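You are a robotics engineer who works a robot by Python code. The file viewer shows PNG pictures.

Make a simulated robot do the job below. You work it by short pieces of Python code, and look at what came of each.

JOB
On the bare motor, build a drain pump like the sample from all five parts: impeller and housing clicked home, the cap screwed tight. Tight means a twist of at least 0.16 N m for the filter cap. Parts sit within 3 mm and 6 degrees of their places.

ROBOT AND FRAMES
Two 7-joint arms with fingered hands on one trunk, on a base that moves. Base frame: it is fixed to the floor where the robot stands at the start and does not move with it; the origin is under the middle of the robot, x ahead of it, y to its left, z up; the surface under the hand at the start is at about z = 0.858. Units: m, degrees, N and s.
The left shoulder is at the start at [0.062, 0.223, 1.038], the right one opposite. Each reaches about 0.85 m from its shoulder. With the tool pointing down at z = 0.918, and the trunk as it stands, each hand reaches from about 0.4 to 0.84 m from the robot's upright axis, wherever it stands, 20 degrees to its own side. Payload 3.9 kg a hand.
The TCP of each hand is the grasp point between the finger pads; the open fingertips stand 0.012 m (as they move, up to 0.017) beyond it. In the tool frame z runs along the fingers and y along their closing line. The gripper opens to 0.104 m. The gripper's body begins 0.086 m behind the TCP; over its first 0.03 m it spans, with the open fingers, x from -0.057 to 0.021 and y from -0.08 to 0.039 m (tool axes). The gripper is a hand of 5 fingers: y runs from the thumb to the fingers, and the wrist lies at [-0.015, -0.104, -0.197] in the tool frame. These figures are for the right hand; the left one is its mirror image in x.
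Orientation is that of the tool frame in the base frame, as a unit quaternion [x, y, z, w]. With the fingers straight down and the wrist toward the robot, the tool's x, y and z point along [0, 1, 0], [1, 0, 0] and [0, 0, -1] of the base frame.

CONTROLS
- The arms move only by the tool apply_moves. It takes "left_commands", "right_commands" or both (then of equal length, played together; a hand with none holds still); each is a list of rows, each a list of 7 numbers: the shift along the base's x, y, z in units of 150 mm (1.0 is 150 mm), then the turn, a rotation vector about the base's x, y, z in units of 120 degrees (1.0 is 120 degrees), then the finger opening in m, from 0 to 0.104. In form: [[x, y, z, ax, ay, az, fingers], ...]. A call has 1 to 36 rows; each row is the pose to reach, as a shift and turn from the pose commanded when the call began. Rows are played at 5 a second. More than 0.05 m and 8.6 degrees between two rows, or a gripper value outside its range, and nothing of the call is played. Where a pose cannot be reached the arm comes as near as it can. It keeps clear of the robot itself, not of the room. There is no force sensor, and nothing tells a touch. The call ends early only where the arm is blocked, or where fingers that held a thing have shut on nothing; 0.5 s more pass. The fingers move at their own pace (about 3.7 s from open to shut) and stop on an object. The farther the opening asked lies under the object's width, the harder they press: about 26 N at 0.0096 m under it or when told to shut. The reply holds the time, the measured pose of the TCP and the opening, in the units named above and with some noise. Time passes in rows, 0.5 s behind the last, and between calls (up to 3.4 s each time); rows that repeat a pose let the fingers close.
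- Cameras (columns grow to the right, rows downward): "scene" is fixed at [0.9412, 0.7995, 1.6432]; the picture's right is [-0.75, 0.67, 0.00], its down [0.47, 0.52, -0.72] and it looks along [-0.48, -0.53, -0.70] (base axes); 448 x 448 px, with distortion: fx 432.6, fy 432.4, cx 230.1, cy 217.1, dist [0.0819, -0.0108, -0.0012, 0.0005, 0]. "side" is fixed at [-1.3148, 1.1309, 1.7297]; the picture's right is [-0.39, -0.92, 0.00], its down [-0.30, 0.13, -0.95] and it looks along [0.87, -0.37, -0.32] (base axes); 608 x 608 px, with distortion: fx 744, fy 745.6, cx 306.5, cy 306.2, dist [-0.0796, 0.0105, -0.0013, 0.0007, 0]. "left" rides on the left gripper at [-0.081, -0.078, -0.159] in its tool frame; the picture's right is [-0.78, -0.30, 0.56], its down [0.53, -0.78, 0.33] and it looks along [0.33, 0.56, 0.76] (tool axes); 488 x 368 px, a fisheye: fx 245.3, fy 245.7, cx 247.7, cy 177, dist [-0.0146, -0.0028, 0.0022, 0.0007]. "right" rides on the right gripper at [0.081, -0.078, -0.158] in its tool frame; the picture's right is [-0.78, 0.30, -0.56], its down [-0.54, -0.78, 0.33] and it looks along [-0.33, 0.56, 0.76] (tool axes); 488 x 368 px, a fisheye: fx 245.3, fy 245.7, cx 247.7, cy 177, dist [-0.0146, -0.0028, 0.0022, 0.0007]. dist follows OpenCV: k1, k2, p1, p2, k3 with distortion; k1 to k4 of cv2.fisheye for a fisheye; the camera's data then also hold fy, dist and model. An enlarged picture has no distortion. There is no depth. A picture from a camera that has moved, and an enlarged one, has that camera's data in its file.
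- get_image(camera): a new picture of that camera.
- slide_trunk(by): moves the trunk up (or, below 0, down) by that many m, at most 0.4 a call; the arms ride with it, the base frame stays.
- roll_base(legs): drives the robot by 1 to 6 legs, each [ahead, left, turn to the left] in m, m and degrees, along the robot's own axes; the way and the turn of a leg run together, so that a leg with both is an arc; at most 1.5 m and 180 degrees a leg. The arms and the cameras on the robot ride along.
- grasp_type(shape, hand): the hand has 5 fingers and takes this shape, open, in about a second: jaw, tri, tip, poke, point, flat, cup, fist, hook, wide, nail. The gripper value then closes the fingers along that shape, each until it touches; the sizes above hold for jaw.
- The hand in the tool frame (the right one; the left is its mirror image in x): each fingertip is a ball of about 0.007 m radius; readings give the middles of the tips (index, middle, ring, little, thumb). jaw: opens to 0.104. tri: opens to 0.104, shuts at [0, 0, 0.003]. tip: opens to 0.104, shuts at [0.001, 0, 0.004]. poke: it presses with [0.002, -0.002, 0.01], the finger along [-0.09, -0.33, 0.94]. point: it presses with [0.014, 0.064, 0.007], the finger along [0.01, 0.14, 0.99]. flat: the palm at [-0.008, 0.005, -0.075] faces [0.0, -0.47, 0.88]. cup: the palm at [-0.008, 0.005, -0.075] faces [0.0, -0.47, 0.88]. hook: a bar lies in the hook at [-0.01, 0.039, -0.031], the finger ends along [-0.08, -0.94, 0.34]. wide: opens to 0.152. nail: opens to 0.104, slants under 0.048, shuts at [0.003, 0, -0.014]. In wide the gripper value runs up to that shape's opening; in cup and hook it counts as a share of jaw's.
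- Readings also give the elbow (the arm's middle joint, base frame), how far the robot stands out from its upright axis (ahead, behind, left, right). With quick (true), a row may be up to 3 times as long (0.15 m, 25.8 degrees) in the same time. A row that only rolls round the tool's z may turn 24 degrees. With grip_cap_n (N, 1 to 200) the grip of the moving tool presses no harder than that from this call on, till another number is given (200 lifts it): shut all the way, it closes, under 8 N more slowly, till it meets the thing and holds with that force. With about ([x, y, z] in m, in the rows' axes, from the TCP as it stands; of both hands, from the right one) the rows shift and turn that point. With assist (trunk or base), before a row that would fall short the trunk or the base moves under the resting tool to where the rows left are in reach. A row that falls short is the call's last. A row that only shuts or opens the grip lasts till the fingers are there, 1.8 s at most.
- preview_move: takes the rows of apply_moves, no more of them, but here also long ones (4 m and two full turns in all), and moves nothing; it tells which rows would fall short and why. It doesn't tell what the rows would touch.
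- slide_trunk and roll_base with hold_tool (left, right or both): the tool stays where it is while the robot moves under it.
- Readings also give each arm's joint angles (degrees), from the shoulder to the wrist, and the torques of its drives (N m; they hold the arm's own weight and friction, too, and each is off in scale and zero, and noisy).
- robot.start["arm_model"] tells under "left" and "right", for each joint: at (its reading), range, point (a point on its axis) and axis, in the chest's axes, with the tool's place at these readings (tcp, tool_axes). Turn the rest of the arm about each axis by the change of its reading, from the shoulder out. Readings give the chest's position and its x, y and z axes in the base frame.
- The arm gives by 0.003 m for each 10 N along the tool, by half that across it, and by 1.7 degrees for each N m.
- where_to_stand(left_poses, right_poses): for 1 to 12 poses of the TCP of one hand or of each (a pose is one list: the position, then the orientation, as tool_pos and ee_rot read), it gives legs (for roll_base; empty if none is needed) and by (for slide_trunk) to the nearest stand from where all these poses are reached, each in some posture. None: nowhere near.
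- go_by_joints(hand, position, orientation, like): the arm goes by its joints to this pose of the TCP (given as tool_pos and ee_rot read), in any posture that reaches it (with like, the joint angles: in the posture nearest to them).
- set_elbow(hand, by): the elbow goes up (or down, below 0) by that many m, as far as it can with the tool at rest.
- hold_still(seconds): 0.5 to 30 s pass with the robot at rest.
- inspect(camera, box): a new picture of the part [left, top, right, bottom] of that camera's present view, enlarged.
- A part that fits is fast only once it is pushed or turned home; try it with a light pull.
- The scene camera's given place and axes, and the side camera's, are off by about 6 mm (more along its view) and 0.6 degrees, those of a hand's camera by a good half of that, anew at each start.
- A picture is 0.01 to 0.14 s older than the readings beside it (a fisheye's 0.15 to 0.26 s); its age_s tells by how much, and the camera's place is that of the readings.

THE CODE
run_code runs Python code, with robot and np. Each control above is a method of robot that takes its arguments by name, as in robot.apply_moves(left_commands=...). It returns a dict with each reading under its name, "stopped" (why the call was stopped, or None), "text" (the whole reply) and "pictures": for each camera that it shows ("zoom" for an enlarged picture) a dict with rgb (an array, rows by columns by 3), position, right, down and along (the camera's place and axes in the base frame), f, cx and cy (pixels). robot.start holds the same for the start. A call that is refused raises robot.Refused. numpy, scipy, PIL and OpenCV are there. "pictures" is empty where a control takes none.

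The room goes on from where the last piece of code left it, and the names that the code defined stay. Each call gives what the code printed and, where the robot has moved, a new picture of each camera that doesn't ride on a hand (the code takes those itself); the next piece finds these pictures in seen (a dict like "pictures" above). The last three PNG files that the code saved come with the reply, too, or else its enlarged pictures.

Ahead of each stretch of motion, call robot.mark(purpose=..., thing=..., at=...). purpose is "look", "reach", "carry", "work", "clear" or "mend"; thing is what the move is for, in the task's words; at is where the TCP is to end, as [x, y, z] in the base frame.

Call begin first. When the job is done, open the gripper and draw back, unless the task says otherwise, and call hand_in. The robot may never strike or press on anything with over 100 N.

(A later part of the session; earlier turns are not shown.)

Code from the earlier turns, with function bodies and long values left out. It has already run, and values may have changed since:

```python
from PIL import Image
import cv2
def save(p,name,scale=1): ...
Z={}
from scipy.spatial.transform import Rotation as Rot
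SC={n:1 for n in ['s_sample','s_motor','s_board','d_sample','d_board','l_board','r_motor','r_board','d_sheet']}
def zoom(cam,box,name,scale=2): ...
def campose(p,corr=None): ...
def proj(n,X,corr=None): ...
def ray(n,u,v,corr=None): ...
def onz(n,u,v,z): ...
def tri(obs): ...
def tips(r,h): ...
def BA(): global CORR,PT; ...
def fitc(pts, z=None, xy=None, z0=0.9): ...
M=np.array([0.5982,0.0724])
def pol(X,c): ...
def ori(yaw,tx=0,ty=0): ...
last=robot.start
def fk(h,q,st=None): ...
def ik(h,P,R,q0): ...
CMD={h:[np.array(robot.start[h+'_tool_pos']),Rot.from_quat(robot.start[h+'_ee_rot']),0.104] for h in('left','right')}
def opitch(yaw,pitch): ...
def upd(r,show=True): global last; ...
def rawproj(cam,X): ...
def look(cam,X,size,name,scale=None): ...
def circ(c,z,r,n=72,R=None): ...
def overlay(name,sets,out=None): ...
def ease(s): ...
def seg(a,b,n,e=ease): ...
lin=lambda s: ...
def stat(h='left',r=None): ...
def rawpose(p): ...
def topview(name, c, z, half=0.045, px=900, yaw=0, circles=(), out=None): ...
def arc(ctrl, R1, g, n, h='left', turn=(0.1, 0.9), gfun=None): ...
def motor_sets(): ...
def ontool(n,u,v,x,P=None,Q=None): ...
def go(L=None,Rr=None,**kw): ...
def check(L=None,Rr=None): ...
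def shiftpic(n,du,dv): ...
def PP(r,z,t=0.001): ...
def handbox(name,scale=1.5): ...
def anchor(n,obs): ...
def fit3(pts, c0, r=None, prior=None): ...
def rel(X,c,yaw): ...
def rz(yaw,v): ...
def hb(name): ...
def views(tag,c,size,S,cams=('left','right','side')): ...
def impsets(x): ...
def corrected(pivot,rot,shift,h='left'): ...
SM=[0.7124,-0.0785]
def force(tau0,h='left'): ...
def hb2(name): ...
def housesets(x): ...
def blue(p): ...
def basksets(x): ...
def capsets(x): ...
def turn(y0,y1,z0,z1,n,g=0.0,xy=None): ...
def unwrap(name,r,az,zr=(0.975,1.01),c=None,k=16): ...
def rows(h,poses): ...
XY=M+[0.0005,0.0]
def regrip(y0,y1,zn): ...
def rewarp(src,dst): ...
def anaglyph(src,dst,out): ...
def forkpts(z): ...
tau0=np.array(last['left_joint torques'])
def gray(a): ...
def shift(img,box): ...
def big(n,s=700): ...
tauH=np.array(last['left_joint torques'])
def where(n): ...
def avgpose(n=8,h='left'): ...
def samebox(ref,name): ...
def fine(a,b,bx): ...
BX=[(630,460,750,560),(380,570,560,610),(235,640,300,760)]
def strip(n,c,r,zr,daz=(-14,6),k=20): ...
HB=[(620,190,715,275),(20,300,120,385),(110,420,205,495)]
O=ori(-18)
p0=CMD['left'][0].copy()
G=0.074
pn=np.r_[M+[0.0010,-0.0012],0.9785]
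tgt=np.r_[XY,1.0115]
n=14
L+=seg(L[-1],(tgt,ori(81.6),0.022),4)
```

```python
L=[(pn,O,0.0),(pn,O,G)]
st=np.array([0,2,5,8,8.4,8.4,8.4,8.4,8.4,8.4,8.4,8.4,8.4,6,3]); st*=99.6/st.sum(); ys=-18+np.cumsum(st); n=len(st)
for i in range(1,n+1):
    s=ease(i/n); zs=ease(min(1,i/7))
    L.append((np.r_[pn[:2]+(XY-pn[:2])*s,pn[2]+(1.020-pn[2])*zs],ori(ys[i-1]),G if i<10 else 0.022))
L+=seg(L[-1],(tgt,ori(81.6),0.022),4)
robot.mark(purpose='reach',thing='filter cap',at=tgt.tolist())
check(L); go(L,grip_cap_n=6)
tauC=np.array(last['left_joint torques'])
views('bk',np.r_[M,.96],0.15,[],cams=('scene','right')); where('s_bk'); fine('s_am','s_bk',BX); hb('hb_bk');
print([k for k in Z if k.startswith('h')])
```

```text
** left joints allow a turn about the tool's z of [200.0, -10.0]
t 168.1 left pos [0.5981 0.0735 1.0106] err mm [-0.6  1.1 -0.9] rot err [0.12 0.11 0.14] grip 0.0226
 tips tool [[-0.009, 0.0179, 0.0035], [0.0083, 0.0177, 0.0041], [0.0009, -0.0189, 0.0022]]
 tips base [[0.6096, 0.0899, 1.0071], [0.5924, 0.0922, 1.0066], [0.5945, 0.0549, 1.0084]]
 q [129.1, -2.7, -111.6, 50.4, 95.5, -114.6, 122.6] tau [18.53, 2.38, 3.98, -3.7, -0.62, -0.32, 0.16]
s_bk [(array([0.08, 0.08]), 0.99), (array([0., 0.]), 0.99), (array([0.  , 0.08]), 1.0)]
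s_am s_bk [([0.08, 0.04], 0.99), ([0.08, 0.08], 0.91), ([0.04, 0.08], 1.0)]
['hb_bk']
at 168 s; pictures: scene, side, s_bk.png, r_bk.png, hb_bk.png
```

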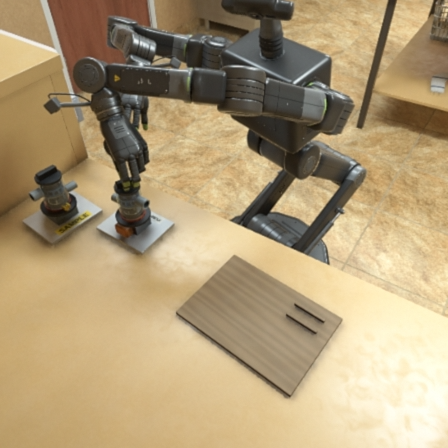

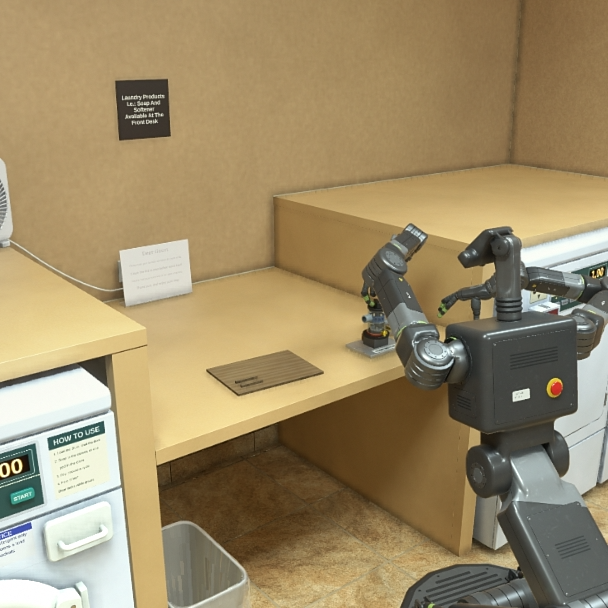

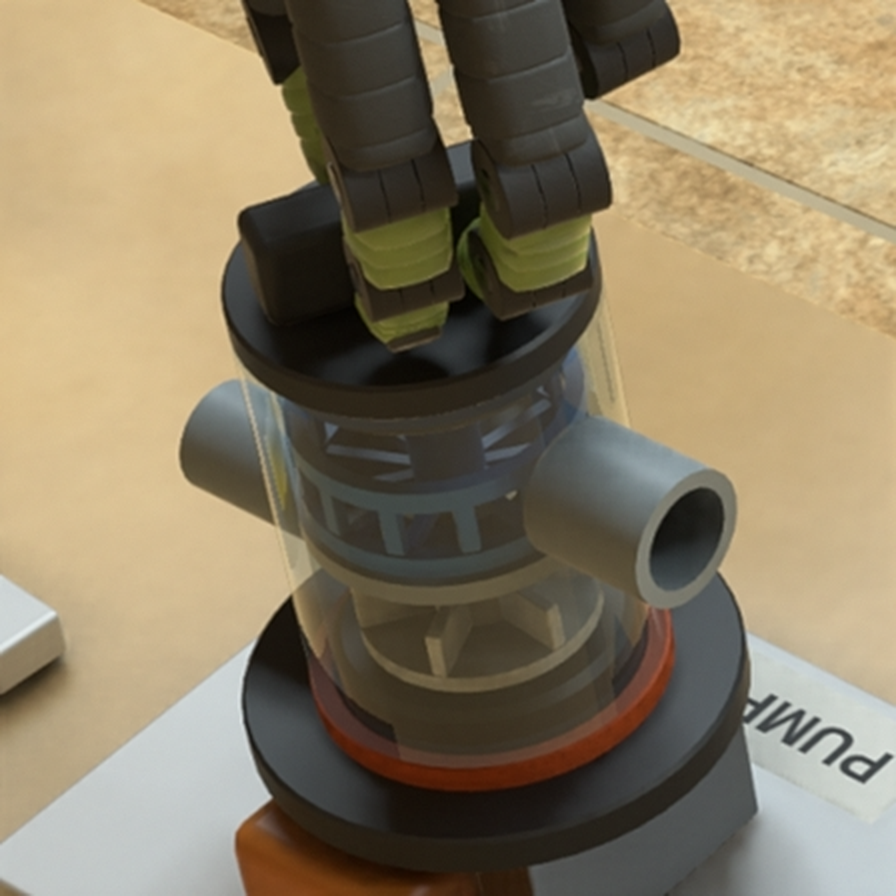

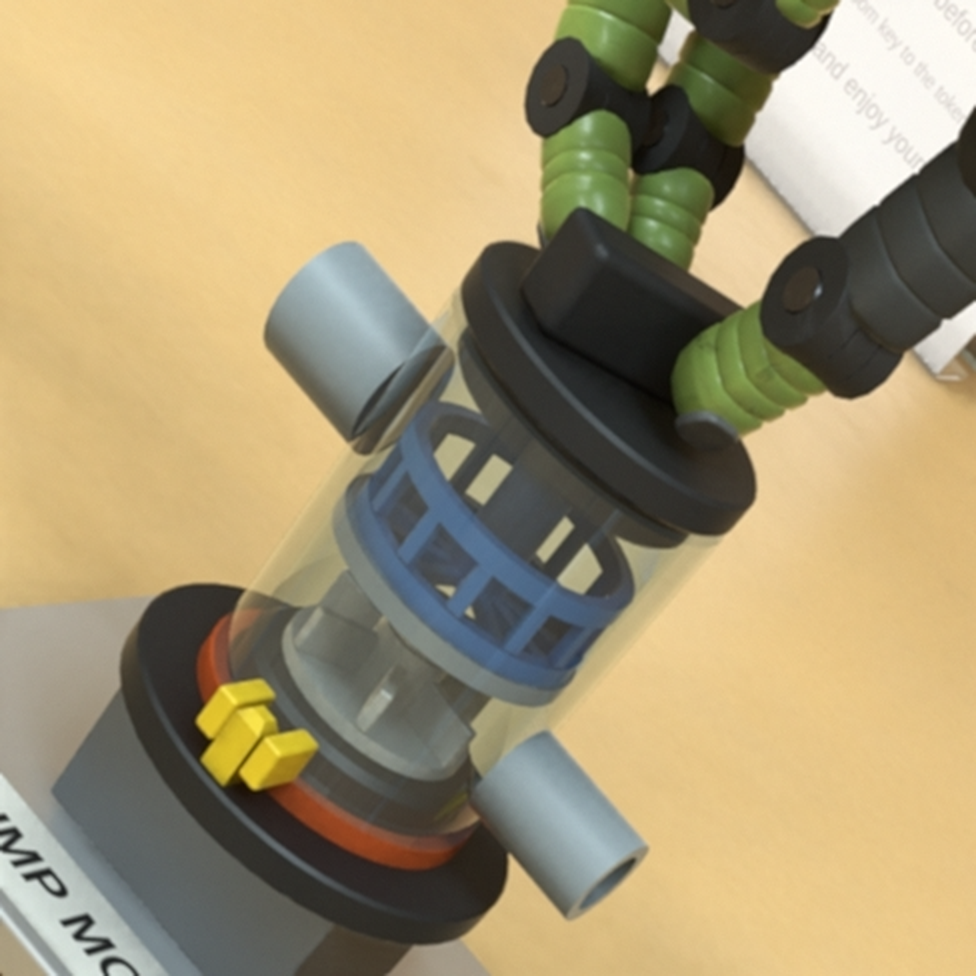

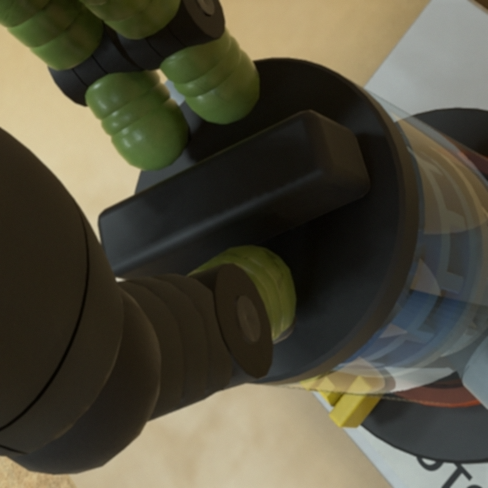

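```python
ns=[k for k in Z if Z[k].get('cam')=='left' and abs(Z[k]['f']-Z['hb_bk']['f'])<2]; print(ns)
ts=[]
for n in ns:
    t=(255*(np.asarray(Z[n]['rgb'])/255.)**0.6).astype(np.uint8).copy(); cv2.putText(t,n,(3,480),0,0.7,(255,255,255),2); cv2.drawMarker(t,(294,97),(0,255,255),0,14,1); ts.append(t)
while len(ts)%4: ts.append(ts[0]*0)
Image.fromarray(np.vstack([np.hstack(ts[i:i+4]) for i in range(0,len(ts),4)])).save('t1.png')
Rt=Rot.from_quat(last['left_ee_rot']); pt=np.array(last['left_tool_pos'])
c0=np.array([-0.024,0.006,-0.003])
u0=proj('hb_bk',pt+Rt.apply(c0))[0]; print(u0)
for d in np.eye(3): print(d,(proj('hb_bk',pt+Rt.apply(c0+d*.001))[0]-u0).round(2))
print(fk('left',np.array(last['left_joint angles']))[0])
Image.fromarray(np.hstack([unwrap('s_am',.0297,(-10,140)),unwrap('s_bk',.0297,(-10,140)),unwrap('s_smp2',.0297,(0,150),c=SM)])).save('t2.png')
```

```text
['l_p0', 'l_p1', 'l_p2', 'l_ad0', 'l_ad1', 'l_ad2', 'l_ah0', 'l_al', 'l_am0', 'l_am1', 'l_an0', 'l_an1', 'hb_bk']
[305.0425  80.8547]
[1. 0. 0.] [-4.82  3.11]
[0. 1. 0.] [-2.14 -4.92]
[0. 0. 1.] [2.94 1.6 ]
[0.5973 0.0721 1.013 ]
at 168 s; pictures: t1.png, t2.png
```

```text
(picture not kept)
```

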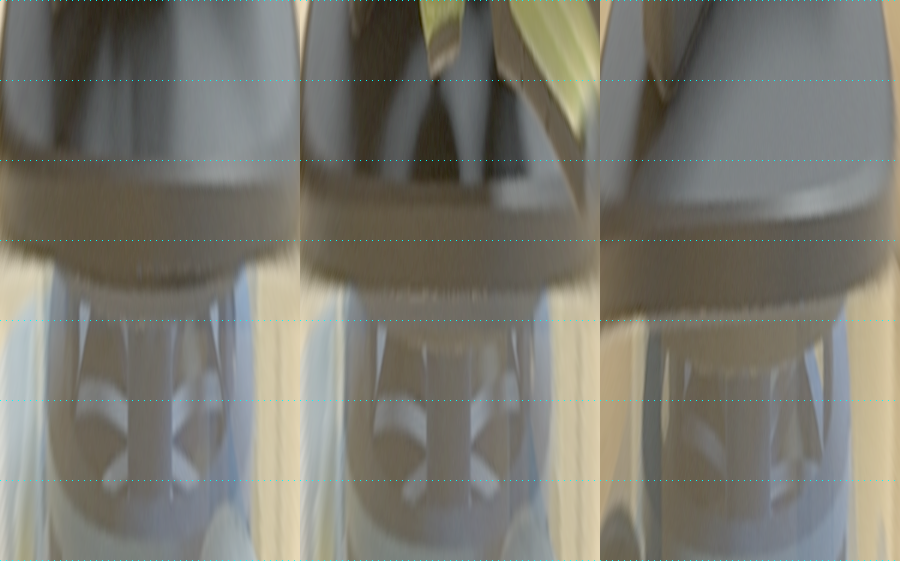

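```python
pg=np.r_[XY+[0.0013,-0.0018],1.0100]
robot.mark(purpose='reach',thing='filter cap',at=pg.tolist())
go([(pg,ori(77.5),0.016),(pg,ori(77.5),0.0)],grip_cap_n=8)
force(tauC)
hb('hb_bl')
def cmp(ns):
    ts=[]
    for n in ns:
        t=(255*(np.asarray(Z[n]['rgb'])/255.)**0.6).astype(np.uint8).copy(); cv2.putText(t,n,(3,480),0,0.7,(255,255,255),2); cv2.drawMarker(t,(294,97),(0,255,255),0,14,1); cv2.line(t,(230,53),(330,53),(0,255,255)); cv2.line(t,(405,170),(405,270),(0,255,255)); ts.append(t)
    Image.fromarray(np.hstack(ts)).save('t1.png')
views('bl',np.r_[M,.96],0.15,[],cams=('scene',)); where('s_bl')
cmp(['l_am0','hb_bk','hb_bl'])
```

```text
** left joints allow a turn about the tool's z of [190.0, -20.0]
t 169.8 left pos [0.5994 0.072  1.0108] err mm [-0.6  1.4  0.8] rot err [0.14 0.22 0.1 ] grip 0.0111
 tips tool [[-0.009, 0.0111, 0.0038], [0.0088, 0.012, 0.0036], [0.0003, -0.0116, 0.0018]]
 tips base [[0.6106, 0.0809, 1.007], [0.5934, 0.0856, 1.0073], [0.5966, 0.0607, 1.009]]
 q [128.1, -1.4, -108.4, 52.7, 91.6, -114.3, 120.4] tau [18.97, 1.94, 4.28, -3.23, -0.45, -0.3, 0.12]
force by hand [-0.7 -1.   0.5] dtau [ 0.44 -0.44  0.3   0.47  0.17  0.02 -0.04]
s_bl [(array([0.08, 0.08]), 0.99), (array([0., 0.]), 0.99), (array([0.  , 0.08]), 1.0)]
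at 170 s; pictures: scene, side, hb_bl.png, s_bl.png, t1.png
```

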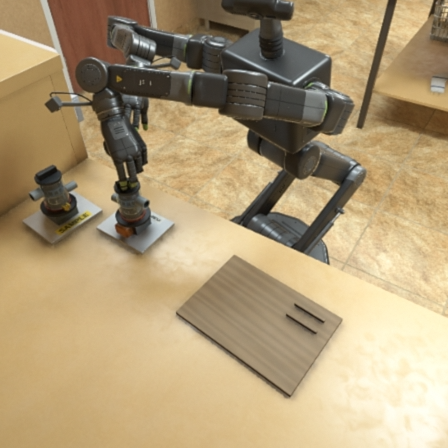

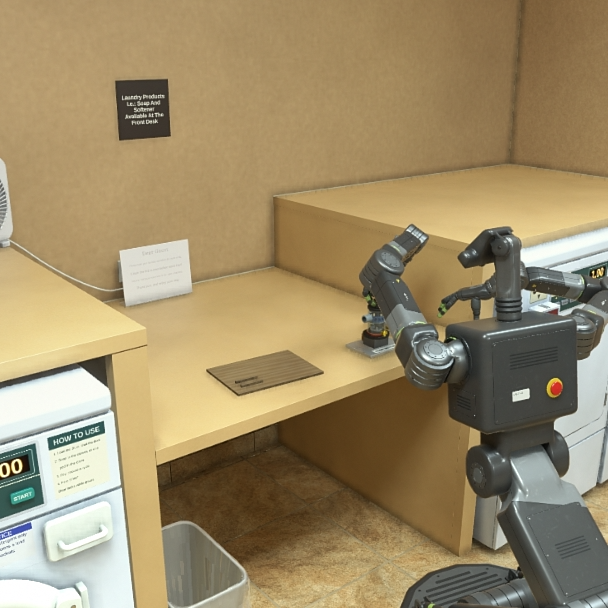

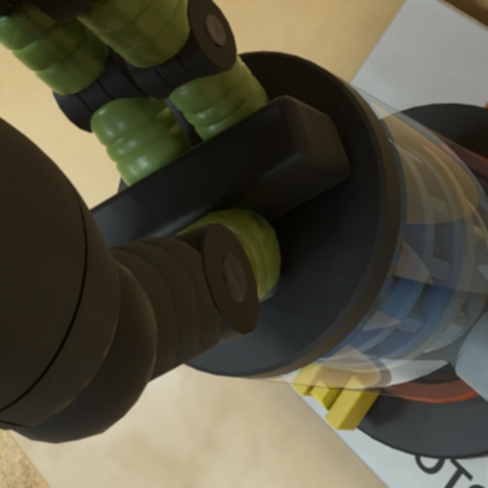

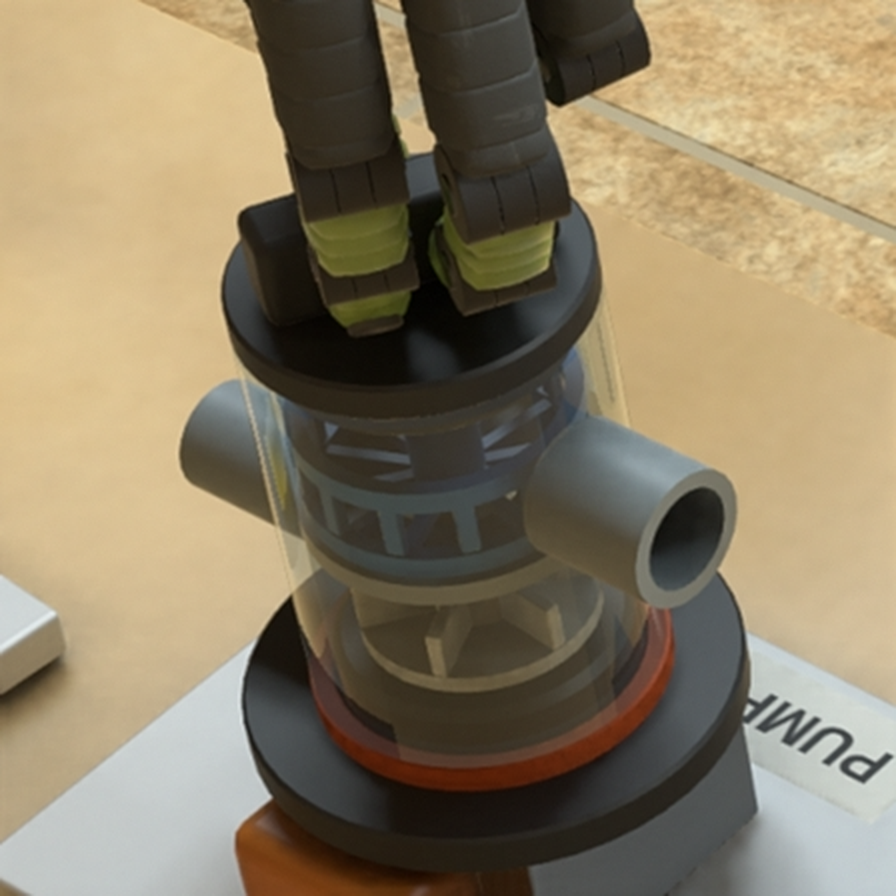

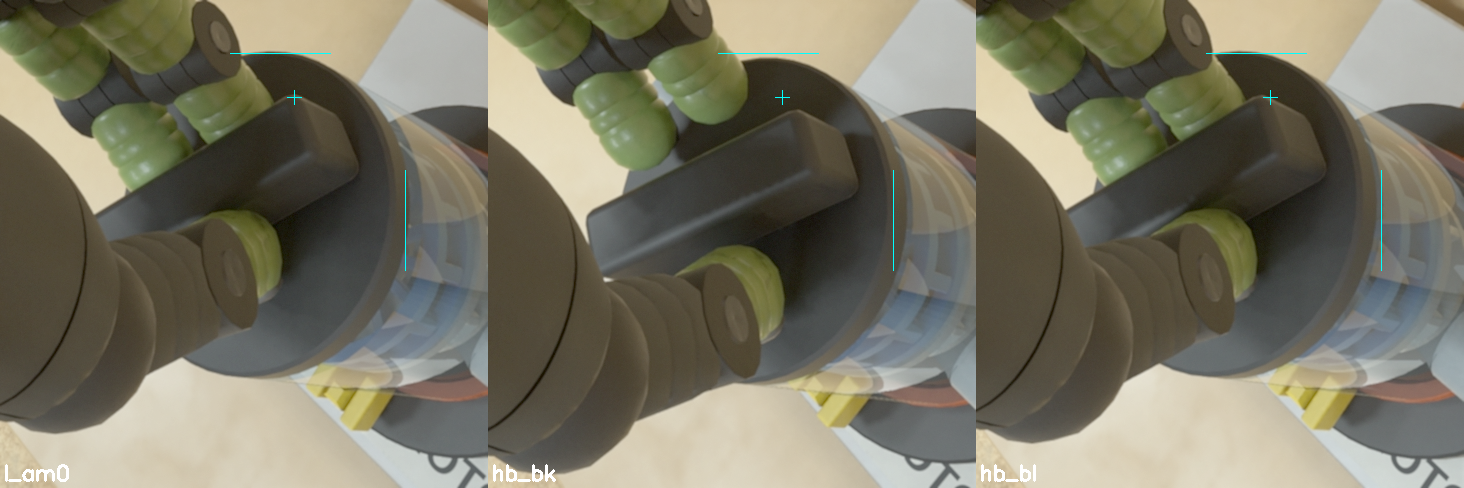

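```python
def stroke(y0,y1,p1,g=0.0,mx=8.2):
    p0=CMD['left'][0].copy(); n=int(np.ceil(abs(y1-y0)/mx))+2
    w=np.minimum(np.minimum(np.arange(1,n+1),np.arange(n,0,-1)),3.0); s=np.cumsum(w)/w.sum()
    dz_thread=(y1-y0)/360*0.003; L=[]
    for i,e in enumerate(s):
        f=min(1,(i+1)/4)
        L.append((np.r_[p0[:2]+(np.array(p1[:2])-p0[:2])*min(1,1.5*e),p0[2]+dz_thread*e+(p1[2]-p0[2]-dz_thread)*f],ori(y0+(y1-y0)*e),g))
    return L
tgt=np.r_[XY,1.0062]
robot.mark(purpose='work',thing='filter cap',at=tgt.tolist())
L=stroke(77.5,-40,tgt); check(L); go(L)
hb('hb_bm'); views('bm',np.r_[M,.96],0.15,[],cams=('scene','right')); where('s_bm'); fine('s_bk','s_bm',BX)
cmp(['l_am0','hb_bl','hb_bm'])
```

```text
** left joints allow a turn about the tool's z of [80.0, -140.0]
t 173.6 left pos [0.5978 0.0724 1.0091] err mm [-0.9  0.   2.9] rot err [-0.01 -0.26  0.05] grip 0.0125
 tips tool [[-0.0089, 0.0118, 0.0044], [0.0088, 0.012, 0.0036], [0.0003, -0.0116, 0.0018]]
 tips base [[0.6012, 0.058, 1.0047], [0.6127, 0.0714, 1.0056], [0.5891, 0.0801, 1.0073]]
 q [121.1, 31.7, -90.9, 83.6, 97.3, -65.3, 14.6] tau [16.07, 0.55, 6.08, -2.55, -0.6, 0.17, -0.02]
s_bm [(array([0.08, 0.08]), 0.99), (array([0.  , 0.08]), 1.0), (array([0.  , 0.08]), 1.0)]
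s_bk s_bm [([0.0, 0.04], 0.98), ([-0.04, 0.04], 0.94), ([0.0, 0.0], 1.0)]
at 174 s; pictures: scene, side, s_bm.png, r_bm.png, t1.png
```

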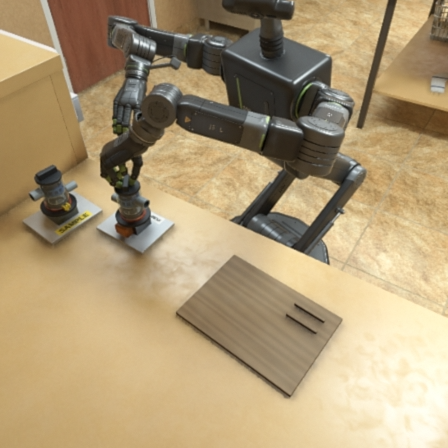

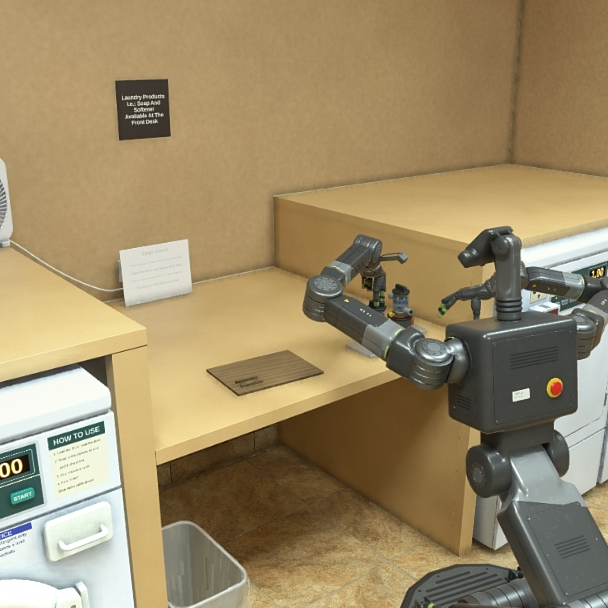

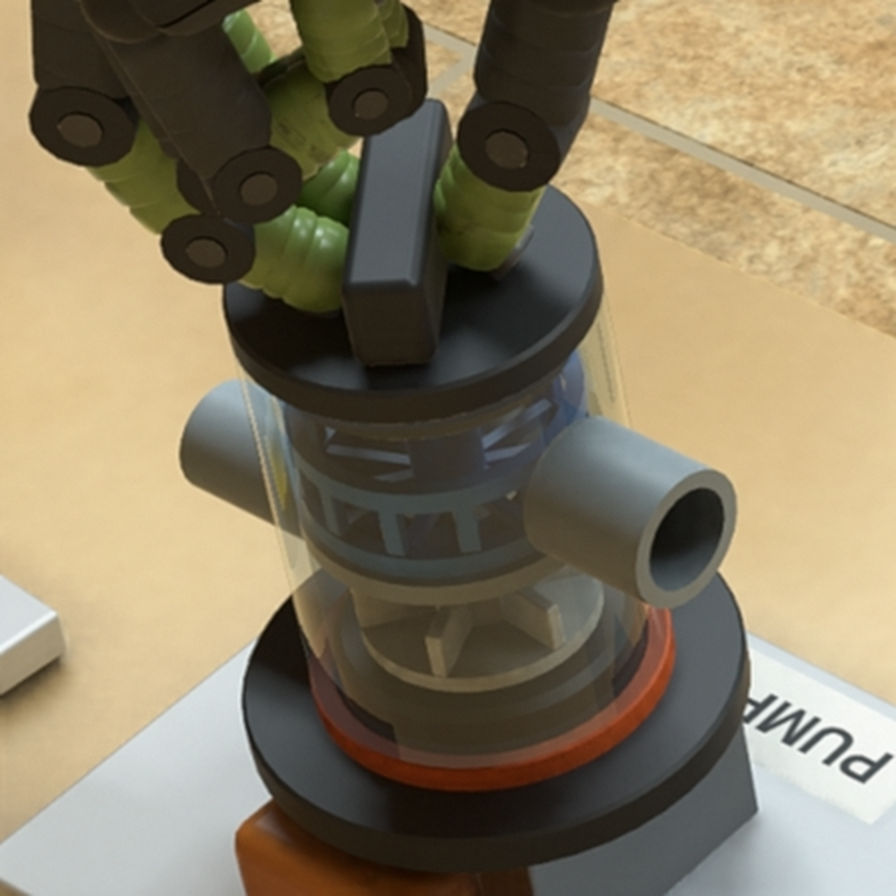

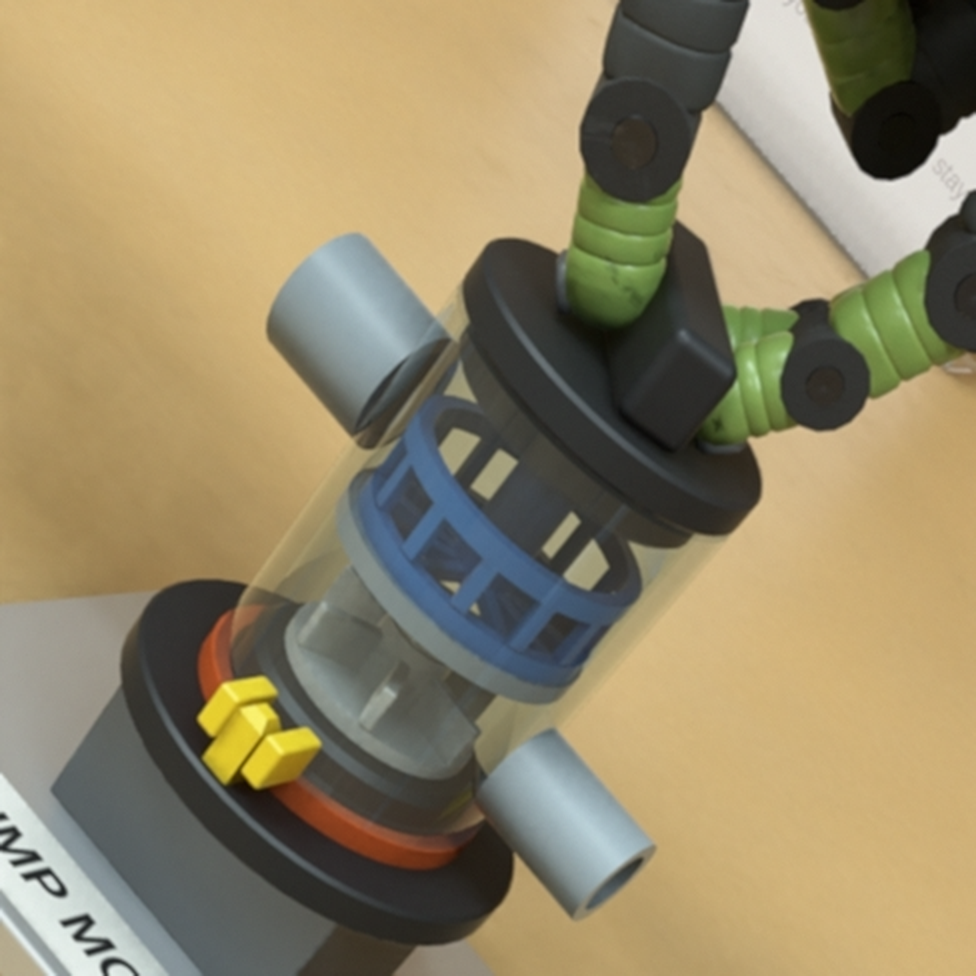

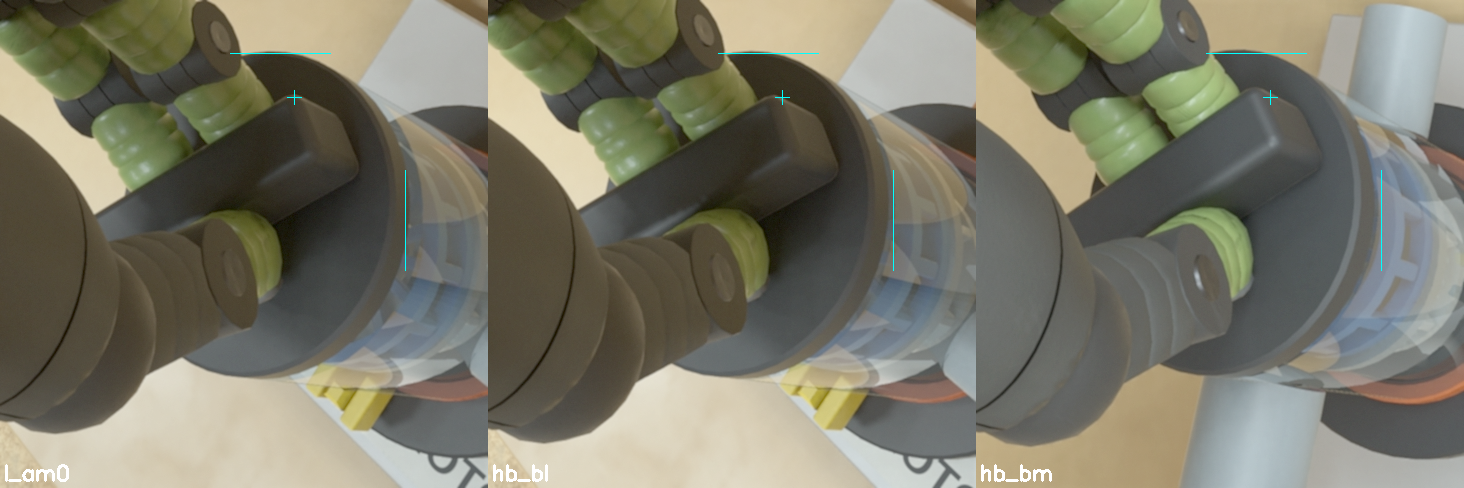

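```python
tgt=np.r_[XY+[0.0002,-0.0002],1.0050]
robot.mark(purpose='work',thing='filter cap',at=tgt.tolist())
L=stroke(-40,-78,tgt,mx=6); check(L); go(L,grip_cap_n=16)
hb('hb_bn'); views('bn',np.r_[M,.96],0.15,[],cams=('right','scene')); where('s_bn'); fine('s_bk','s_bn',BX)
cmp(['hb_bl','hb_bm','hb_bn'])
Image.fromarray(np.hstack([unwrap(n,.0297,(-10,140)) for n in ('s_bk','s_bm','s_bn')]+[unwrap('s_smp2',.0297,(0,150),c=SM)])).save('t2.png')
```

```text
** left joints allow a turn about the tool's z of [40.0, -170.0]
t 175.7 left pos [0.5984 0.0722 1.0084] err mm [-0.5  0.   3.4] rot err [-0.32 -0.26 -0.07] grip 0.0116
 tips tool [[-0.0089, 0.0118, 0.0044], [0.0095, 0.0107, 0.0034], [-0.0001, -0.0108, 0.002]]
 tips base [[0.5922, 0.0588, 1.004], [0.6099, 0.0637, 1.0051], [0.5961, 0.0827, 1.0063]]
 q [113.3, 26.2, -80.8, 64.8, 116.7, -78.0, -36.7] tau [16.07, -0.49, 4.89, -1.09, -0.02, 0.04, -0.07]
s_bn [(array([0.08, 0.08]), 1.0), (array([0.  , 0.08]), 0.99), (array([0.  , 0.08]), 1.0)]
s_bk s_bn [([0.0, 0.04], 0.99), ([0.0, 0.0], 0.94), ([0.0, 0.0], 1.0)]
at 176 s; pictures: scene, side, s_bn.png, t1.png, t2.png
```

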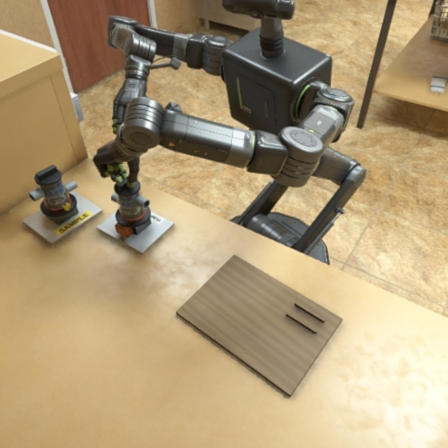

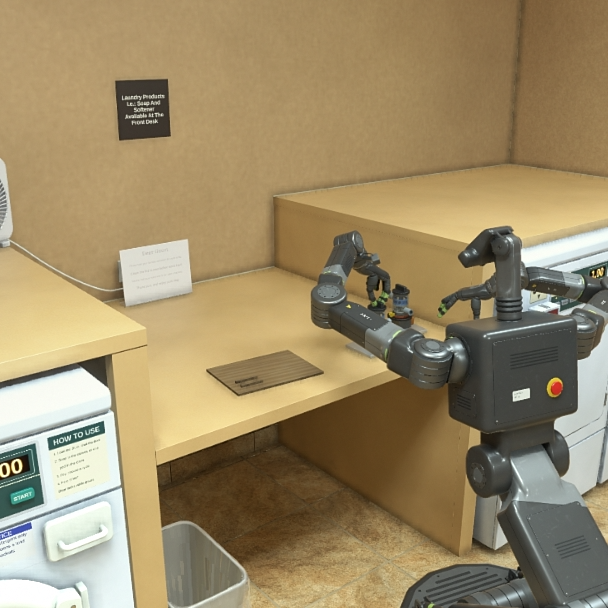

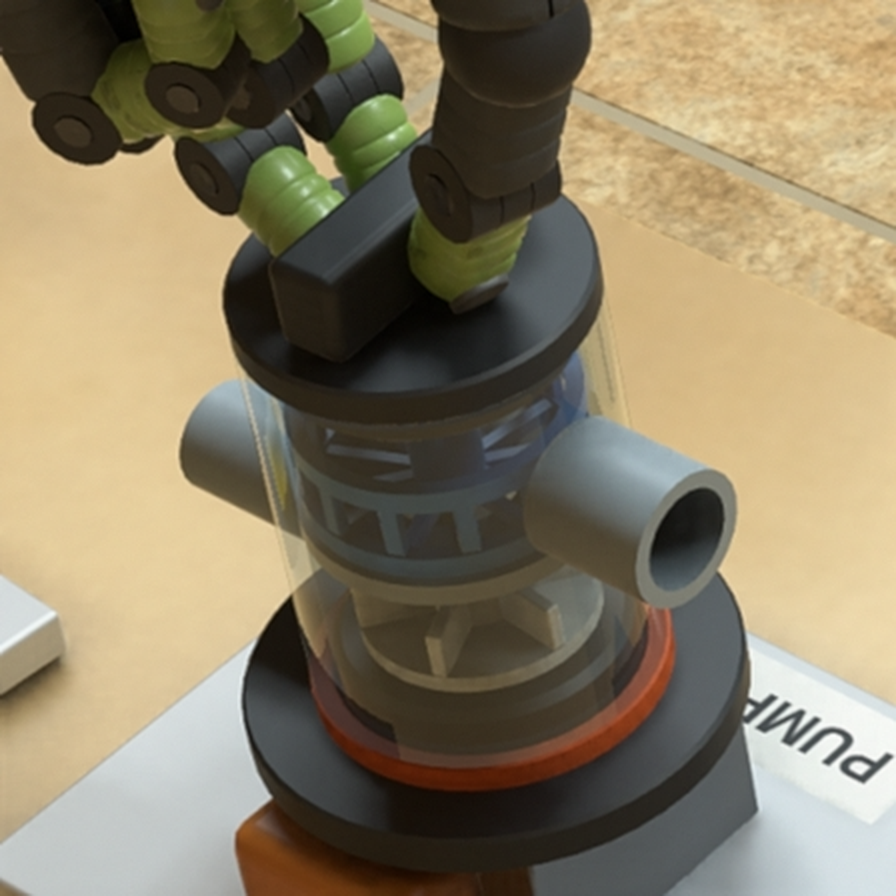

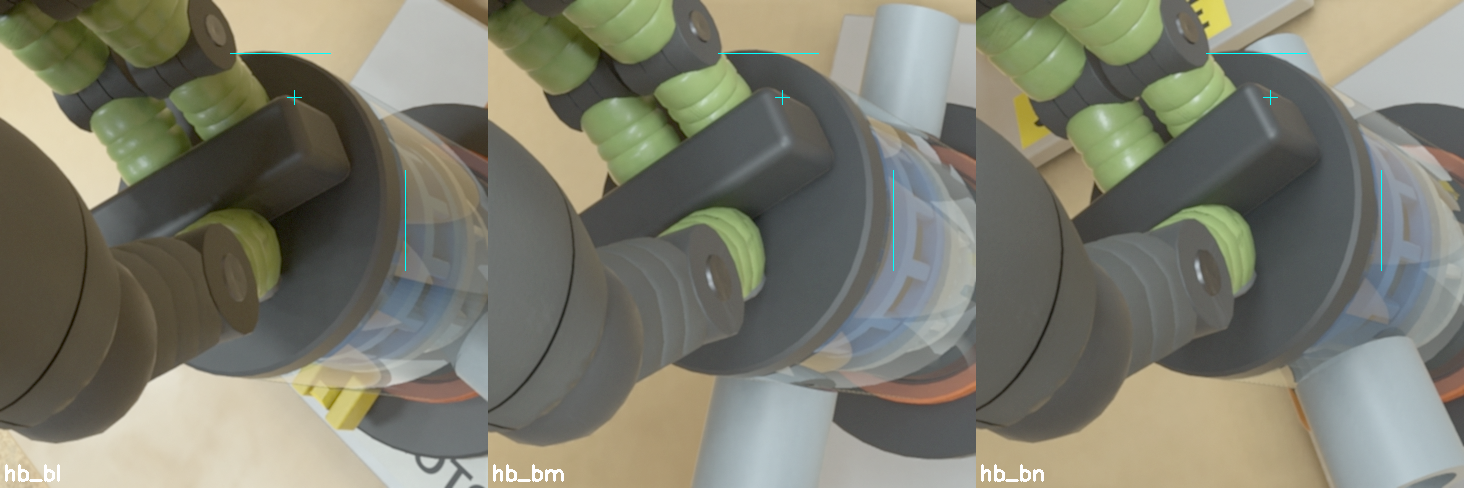

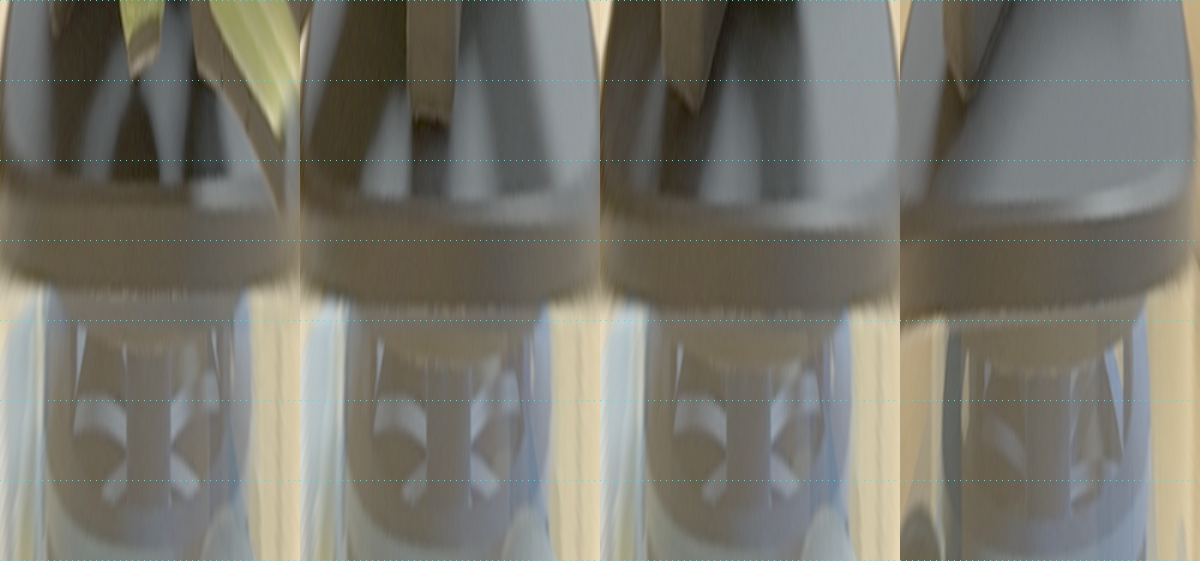

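```python
tauN=np.array(last['left_joint torques'])
tgt=np.r_[XY+[0.0002,-0.0004],1.0042]
robot.mark(purpose='work',thing='filter cap',at=tgt.tolist())
L=stroke(-78,-107,tgt,mx=4.5); check(L); go(L,grip_cap_n=200)
force(tau0)
hb('hb_bo'); views('bo',np.r_[M,.96],0.15,[],cams=('right','scene')); where('s_bo'); fine('s_bk','s_bo',BX)
cmp(['hb_bl','hb_bn','hb_bo'])
Image.fromarray(np.hstack([unwrap(n,.0297,(-10,140)) for n in ('s_bm','s_bn','s_bo')]+[unwrap('s_smp2',.0297,(0,150),c=SM)])).save('t2.png')
```

```text
** left joints allow a turn about the tool's z of [10.0, -200.0]
t 177.8 left pos [0.5994 0.0728 1.0081] err mm [0.5 0.8 3.9] rot err [-0.32  0.16  0.45] grip 0.0089
 tips tool [[-0.0067, 0.0133, 0.0041], [0.0087, 0.0072, 0.0028], [-0.0019, -0.0112, 0.0028]]
 tips base [[0.5892, 0.0619, 1.0041], [0.6057, 0.0634, 1.0053], [0.6008, 0.0841, 1.0052]]
 q [111.8, 14.1, -75.6, 41.0, 121.3, -99.0, -69.8] tau [18.02, -0.54, 3.3, 0.61, 0.1, -0.26, -0.1]
force by hand [-1.9  0.9 -7.6] dtau [-2.76 -0.45 -2.66  1.03 -0.7  -0.76 -0.22]
s_bo [(array([0.08, 0.08]), 1.0), (array([0.  , 0.08]), 0.99), (array([0.  , 0.08]), 1.0)]
s_bk s_bo [([0.0, 0.04], 0.99), ([-0.04, 0.0], 0.95), ([0.0, 0.0], 1.0)]
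at 178 s; pictures: scene, side, s_bo.png, t1.png, t2.png
```

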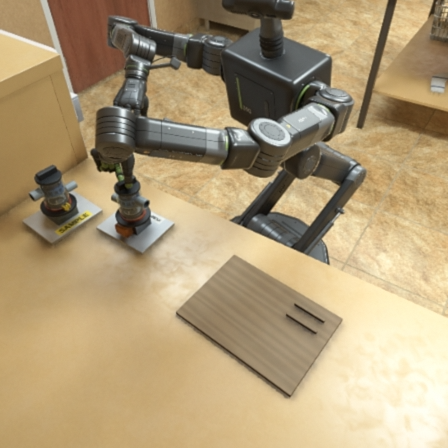

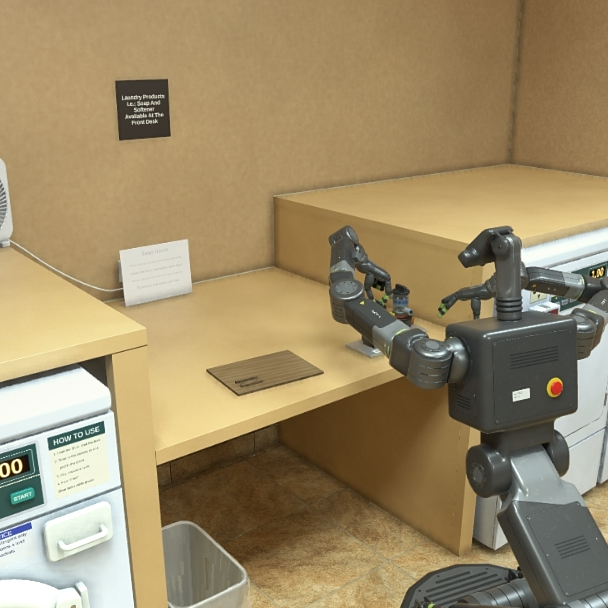

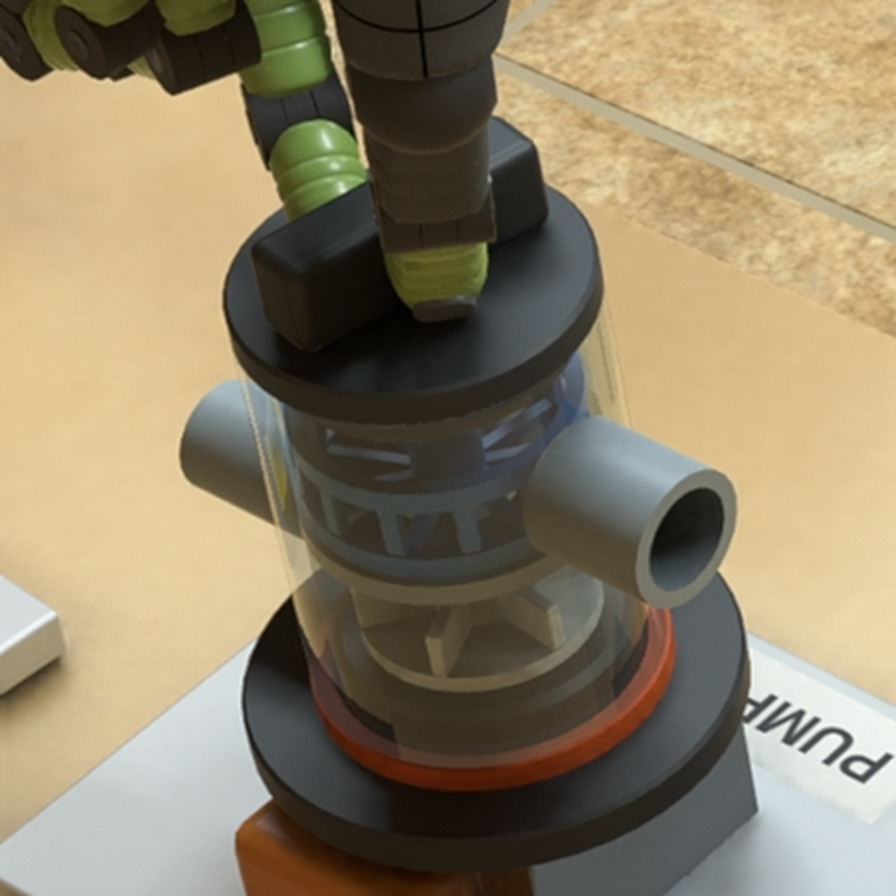

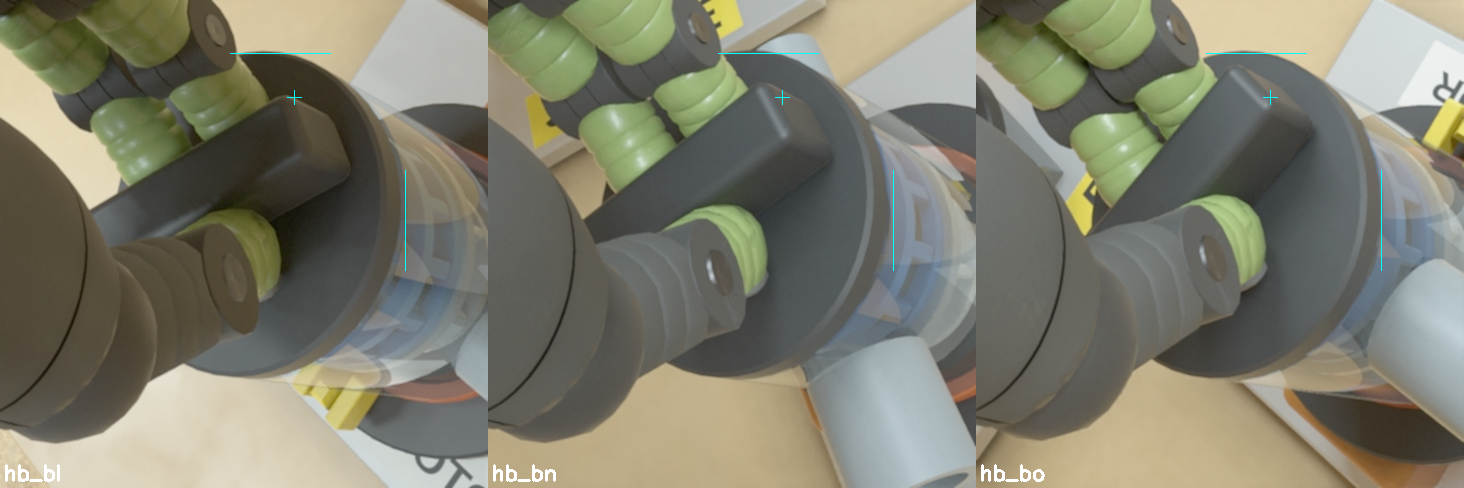

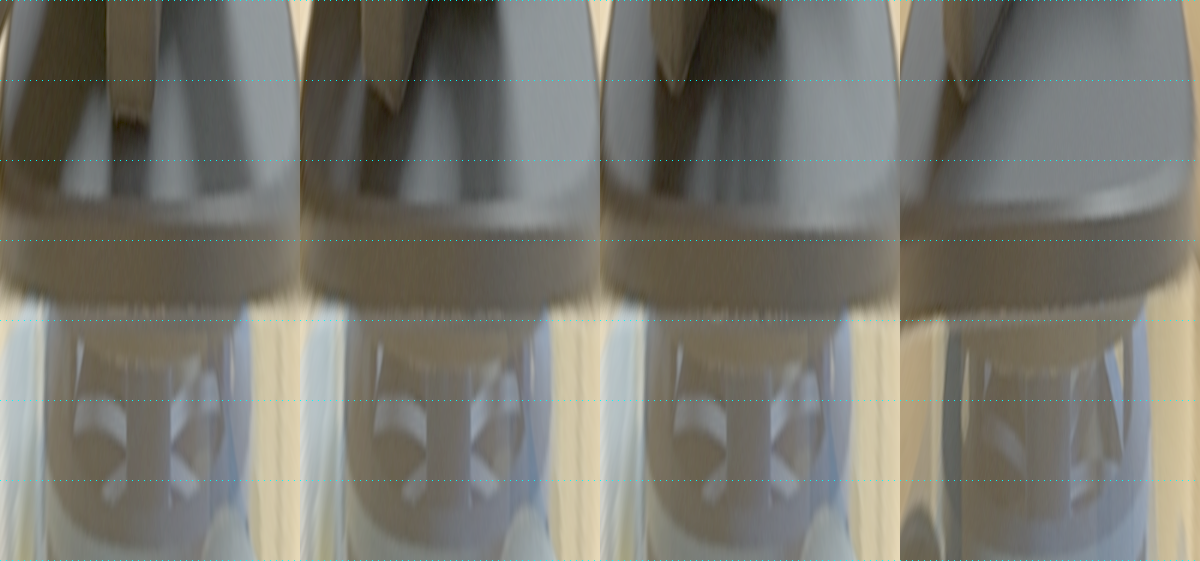

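```python
def barset(yaw,Lh=0.025,w=0.006,z0=0.9958,z1=1.012,c=M):
    d=np.array([np.cos(np.radians(yaw+90)),np.sin(np.radians(yaw+90))]); e=np.array([-d[1],d[0]])
    C4=[c+a*Lh*d+b*w*e for a,b in ((1,1),(1,-1),(-1,-1),(-1,1))]; P=[]
    for z in (z0,z1):
        for i in range(4):
            for t in np.linspace(0,1,14 if i%2 else 5): P.append(np.r_[C4[i]*(1-t)+C4[(i+1)%4]*t,z])
    return np.array(P)
def drawbar(n,yaw,**k):
    t=cv2.resize(np.asarray(Z[n]['rgb']).astype(np.uint8),None,fx=SC[n],fy=SC[n],interpolation=cv2.INTER_CUBIC); t=(255*(t/255.)**0.55).astype(np.uint8)
    for u,v in proj(n,barset(yaw,**k)): cv2.circle(t,(int(round(u)),int(round(v))),1,(0,255,255),-1)
    return t[80:440,200:620]
Image.fromarray(np.hstack([drawbar('s_bm',-38),drawbar('s_bn',-73),drawbar('s_bo',-89)])).resize((1890,540),Image.LANCZOS).save('t1.png')
q=np.array(last['left_joint angles']); p,R_,pts,ax=fk('left',q); print(np.round(ax,2)); print(np.round([np.cross(ax[i],p-pts[i]) for i in range(7)],3))
```

```text
[[ 0.   -1.   -0.  ]
 [-0.19 -0.    0.98]
 [-0.95 -0.24 -0.19]
 [ 0.25 -0.24 -0.94]
 [-0.84  0.43 -0.33]
 [-0.54 -0.62  0.57]
 [ 0.17  0.58  0.8 ]]
[[ 0.03  -0.002  0.534]
 [ 0.146  0.518  0.031]
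 [-0.021 -0.131  0.272]
 [-0.174 -0.181  0.   ]
 [-0.117 -0.15   0.1  ]
 [ 0.176 -0.132  0.025]
 [-0.037 -0.001  0.009]]
at 178 s; pictures: t1.png
```

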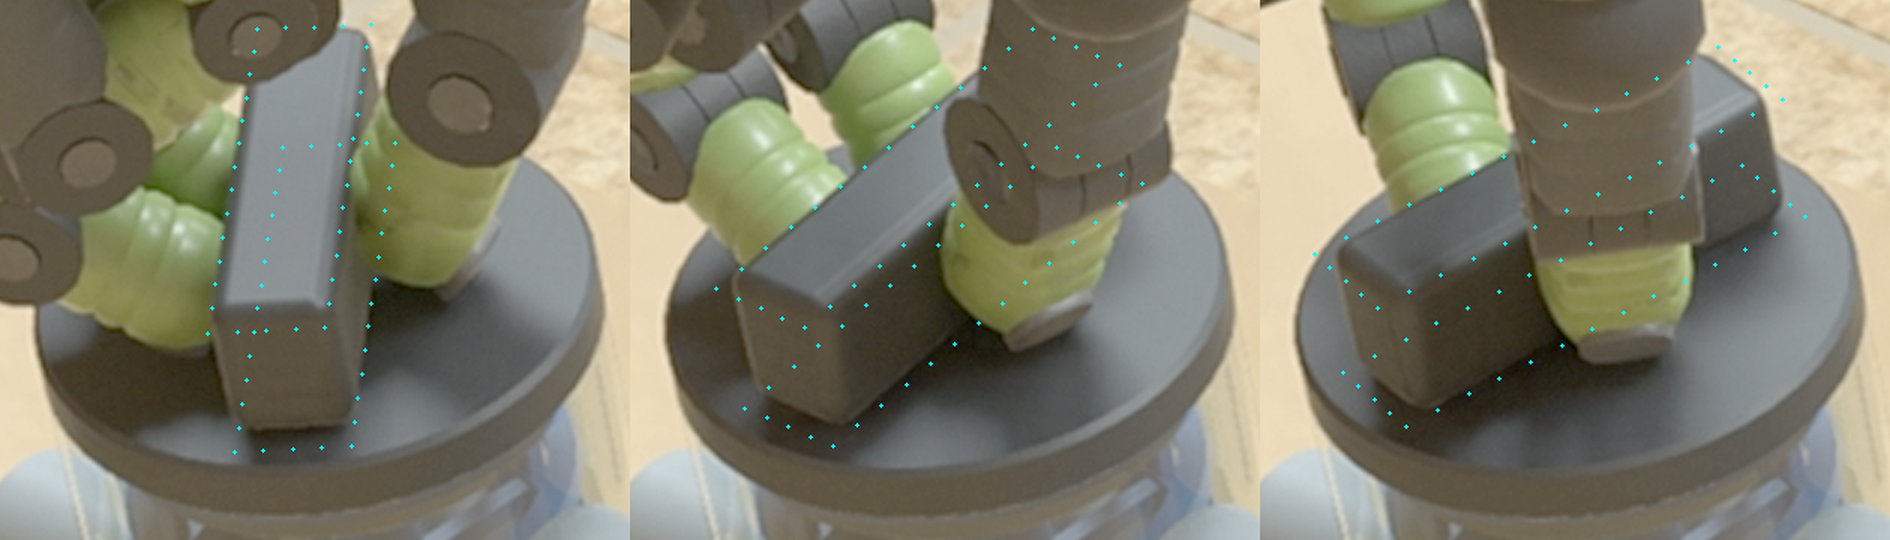

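```python
G=0.058
xy0=CMD['left'][0][:2].copy(); xy1=M+[0.0010,-0.0013]; tgt=np.r_[xy1,1.0092]
robot.mark(purpose='reach',thing='filter cap',at=tgt.tolist())
L=[(np.r_[xy0,1.007],ori(-103),0.0),(np.r_[xy0,1.008],ori(-96),G),(np.r_[xy0,1.008],ori(-92),G),(np.r_[xy0,1.0085],ori(-90),G)]
st=np.array([2,4,6,7,8,8,8.4,8.4,8.4,8.4,8.4,7,4.5,2.5]); st*=91/st.sum(); ys=-90+np.cumsum(st); n=len(st)
for i in range(1,n+1):
    s=i/n; L.append((np.r_[xy0+(xy1-xy0)*s,1.0085+0.0007*s+0.005*np.sin(np.pi*s)],ori(ys[i-1]),G))
check(L); go(L)
tauE=np.array(last['left_joint torques'])
views('bp',np.r_[M,.96],0.15,[],cams=('right','scene')); where('s_bp'); fine('s_bk','s_bp',BX); zoom('left',[185,160,325,300],'hb_bp',2);
```

```text
** left joints allow a turn about the tool's z of [120.0, -90.0]
t 181.8 left pos [0.5998 0.0714 1.0094] err mm [0.6 0.3 0.2] rot err [-0.16 -0.   -0.19] grip 0.0571
 tips tool [[-0.0078, 0.0365, 0.0037], [0.0088, 0.0357, 0.0042], [0.0, -0.037, 0.0029]]
 tips base [[0.6364, 0.0641, 1.0057], [0.6354, 0.0807, 1.0052], [0.5628, 0.0709, 1.0065]]
 q [131.0, 24.5, -102.9, 87.9, 84.2, -74.5, 65.7] tau [17.7, -0.9, 6.54, -3.94, -0.72, 0.28, 0.07]
s_bp [(array([0.08, 0.08]), 0.94), (array([0.17, 0.34]), 0.82), (array([0.  , 0.08]), 1.0)]
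s_bk s_bp [([-0.04, 0.0], 0.94), ([0.0, 0.0], 0.97), ([0.0, 0.0], 1.0)]
at 182 s; pictures: scene, side, r_bp.png, s_bp.png, hb_bp.png
```

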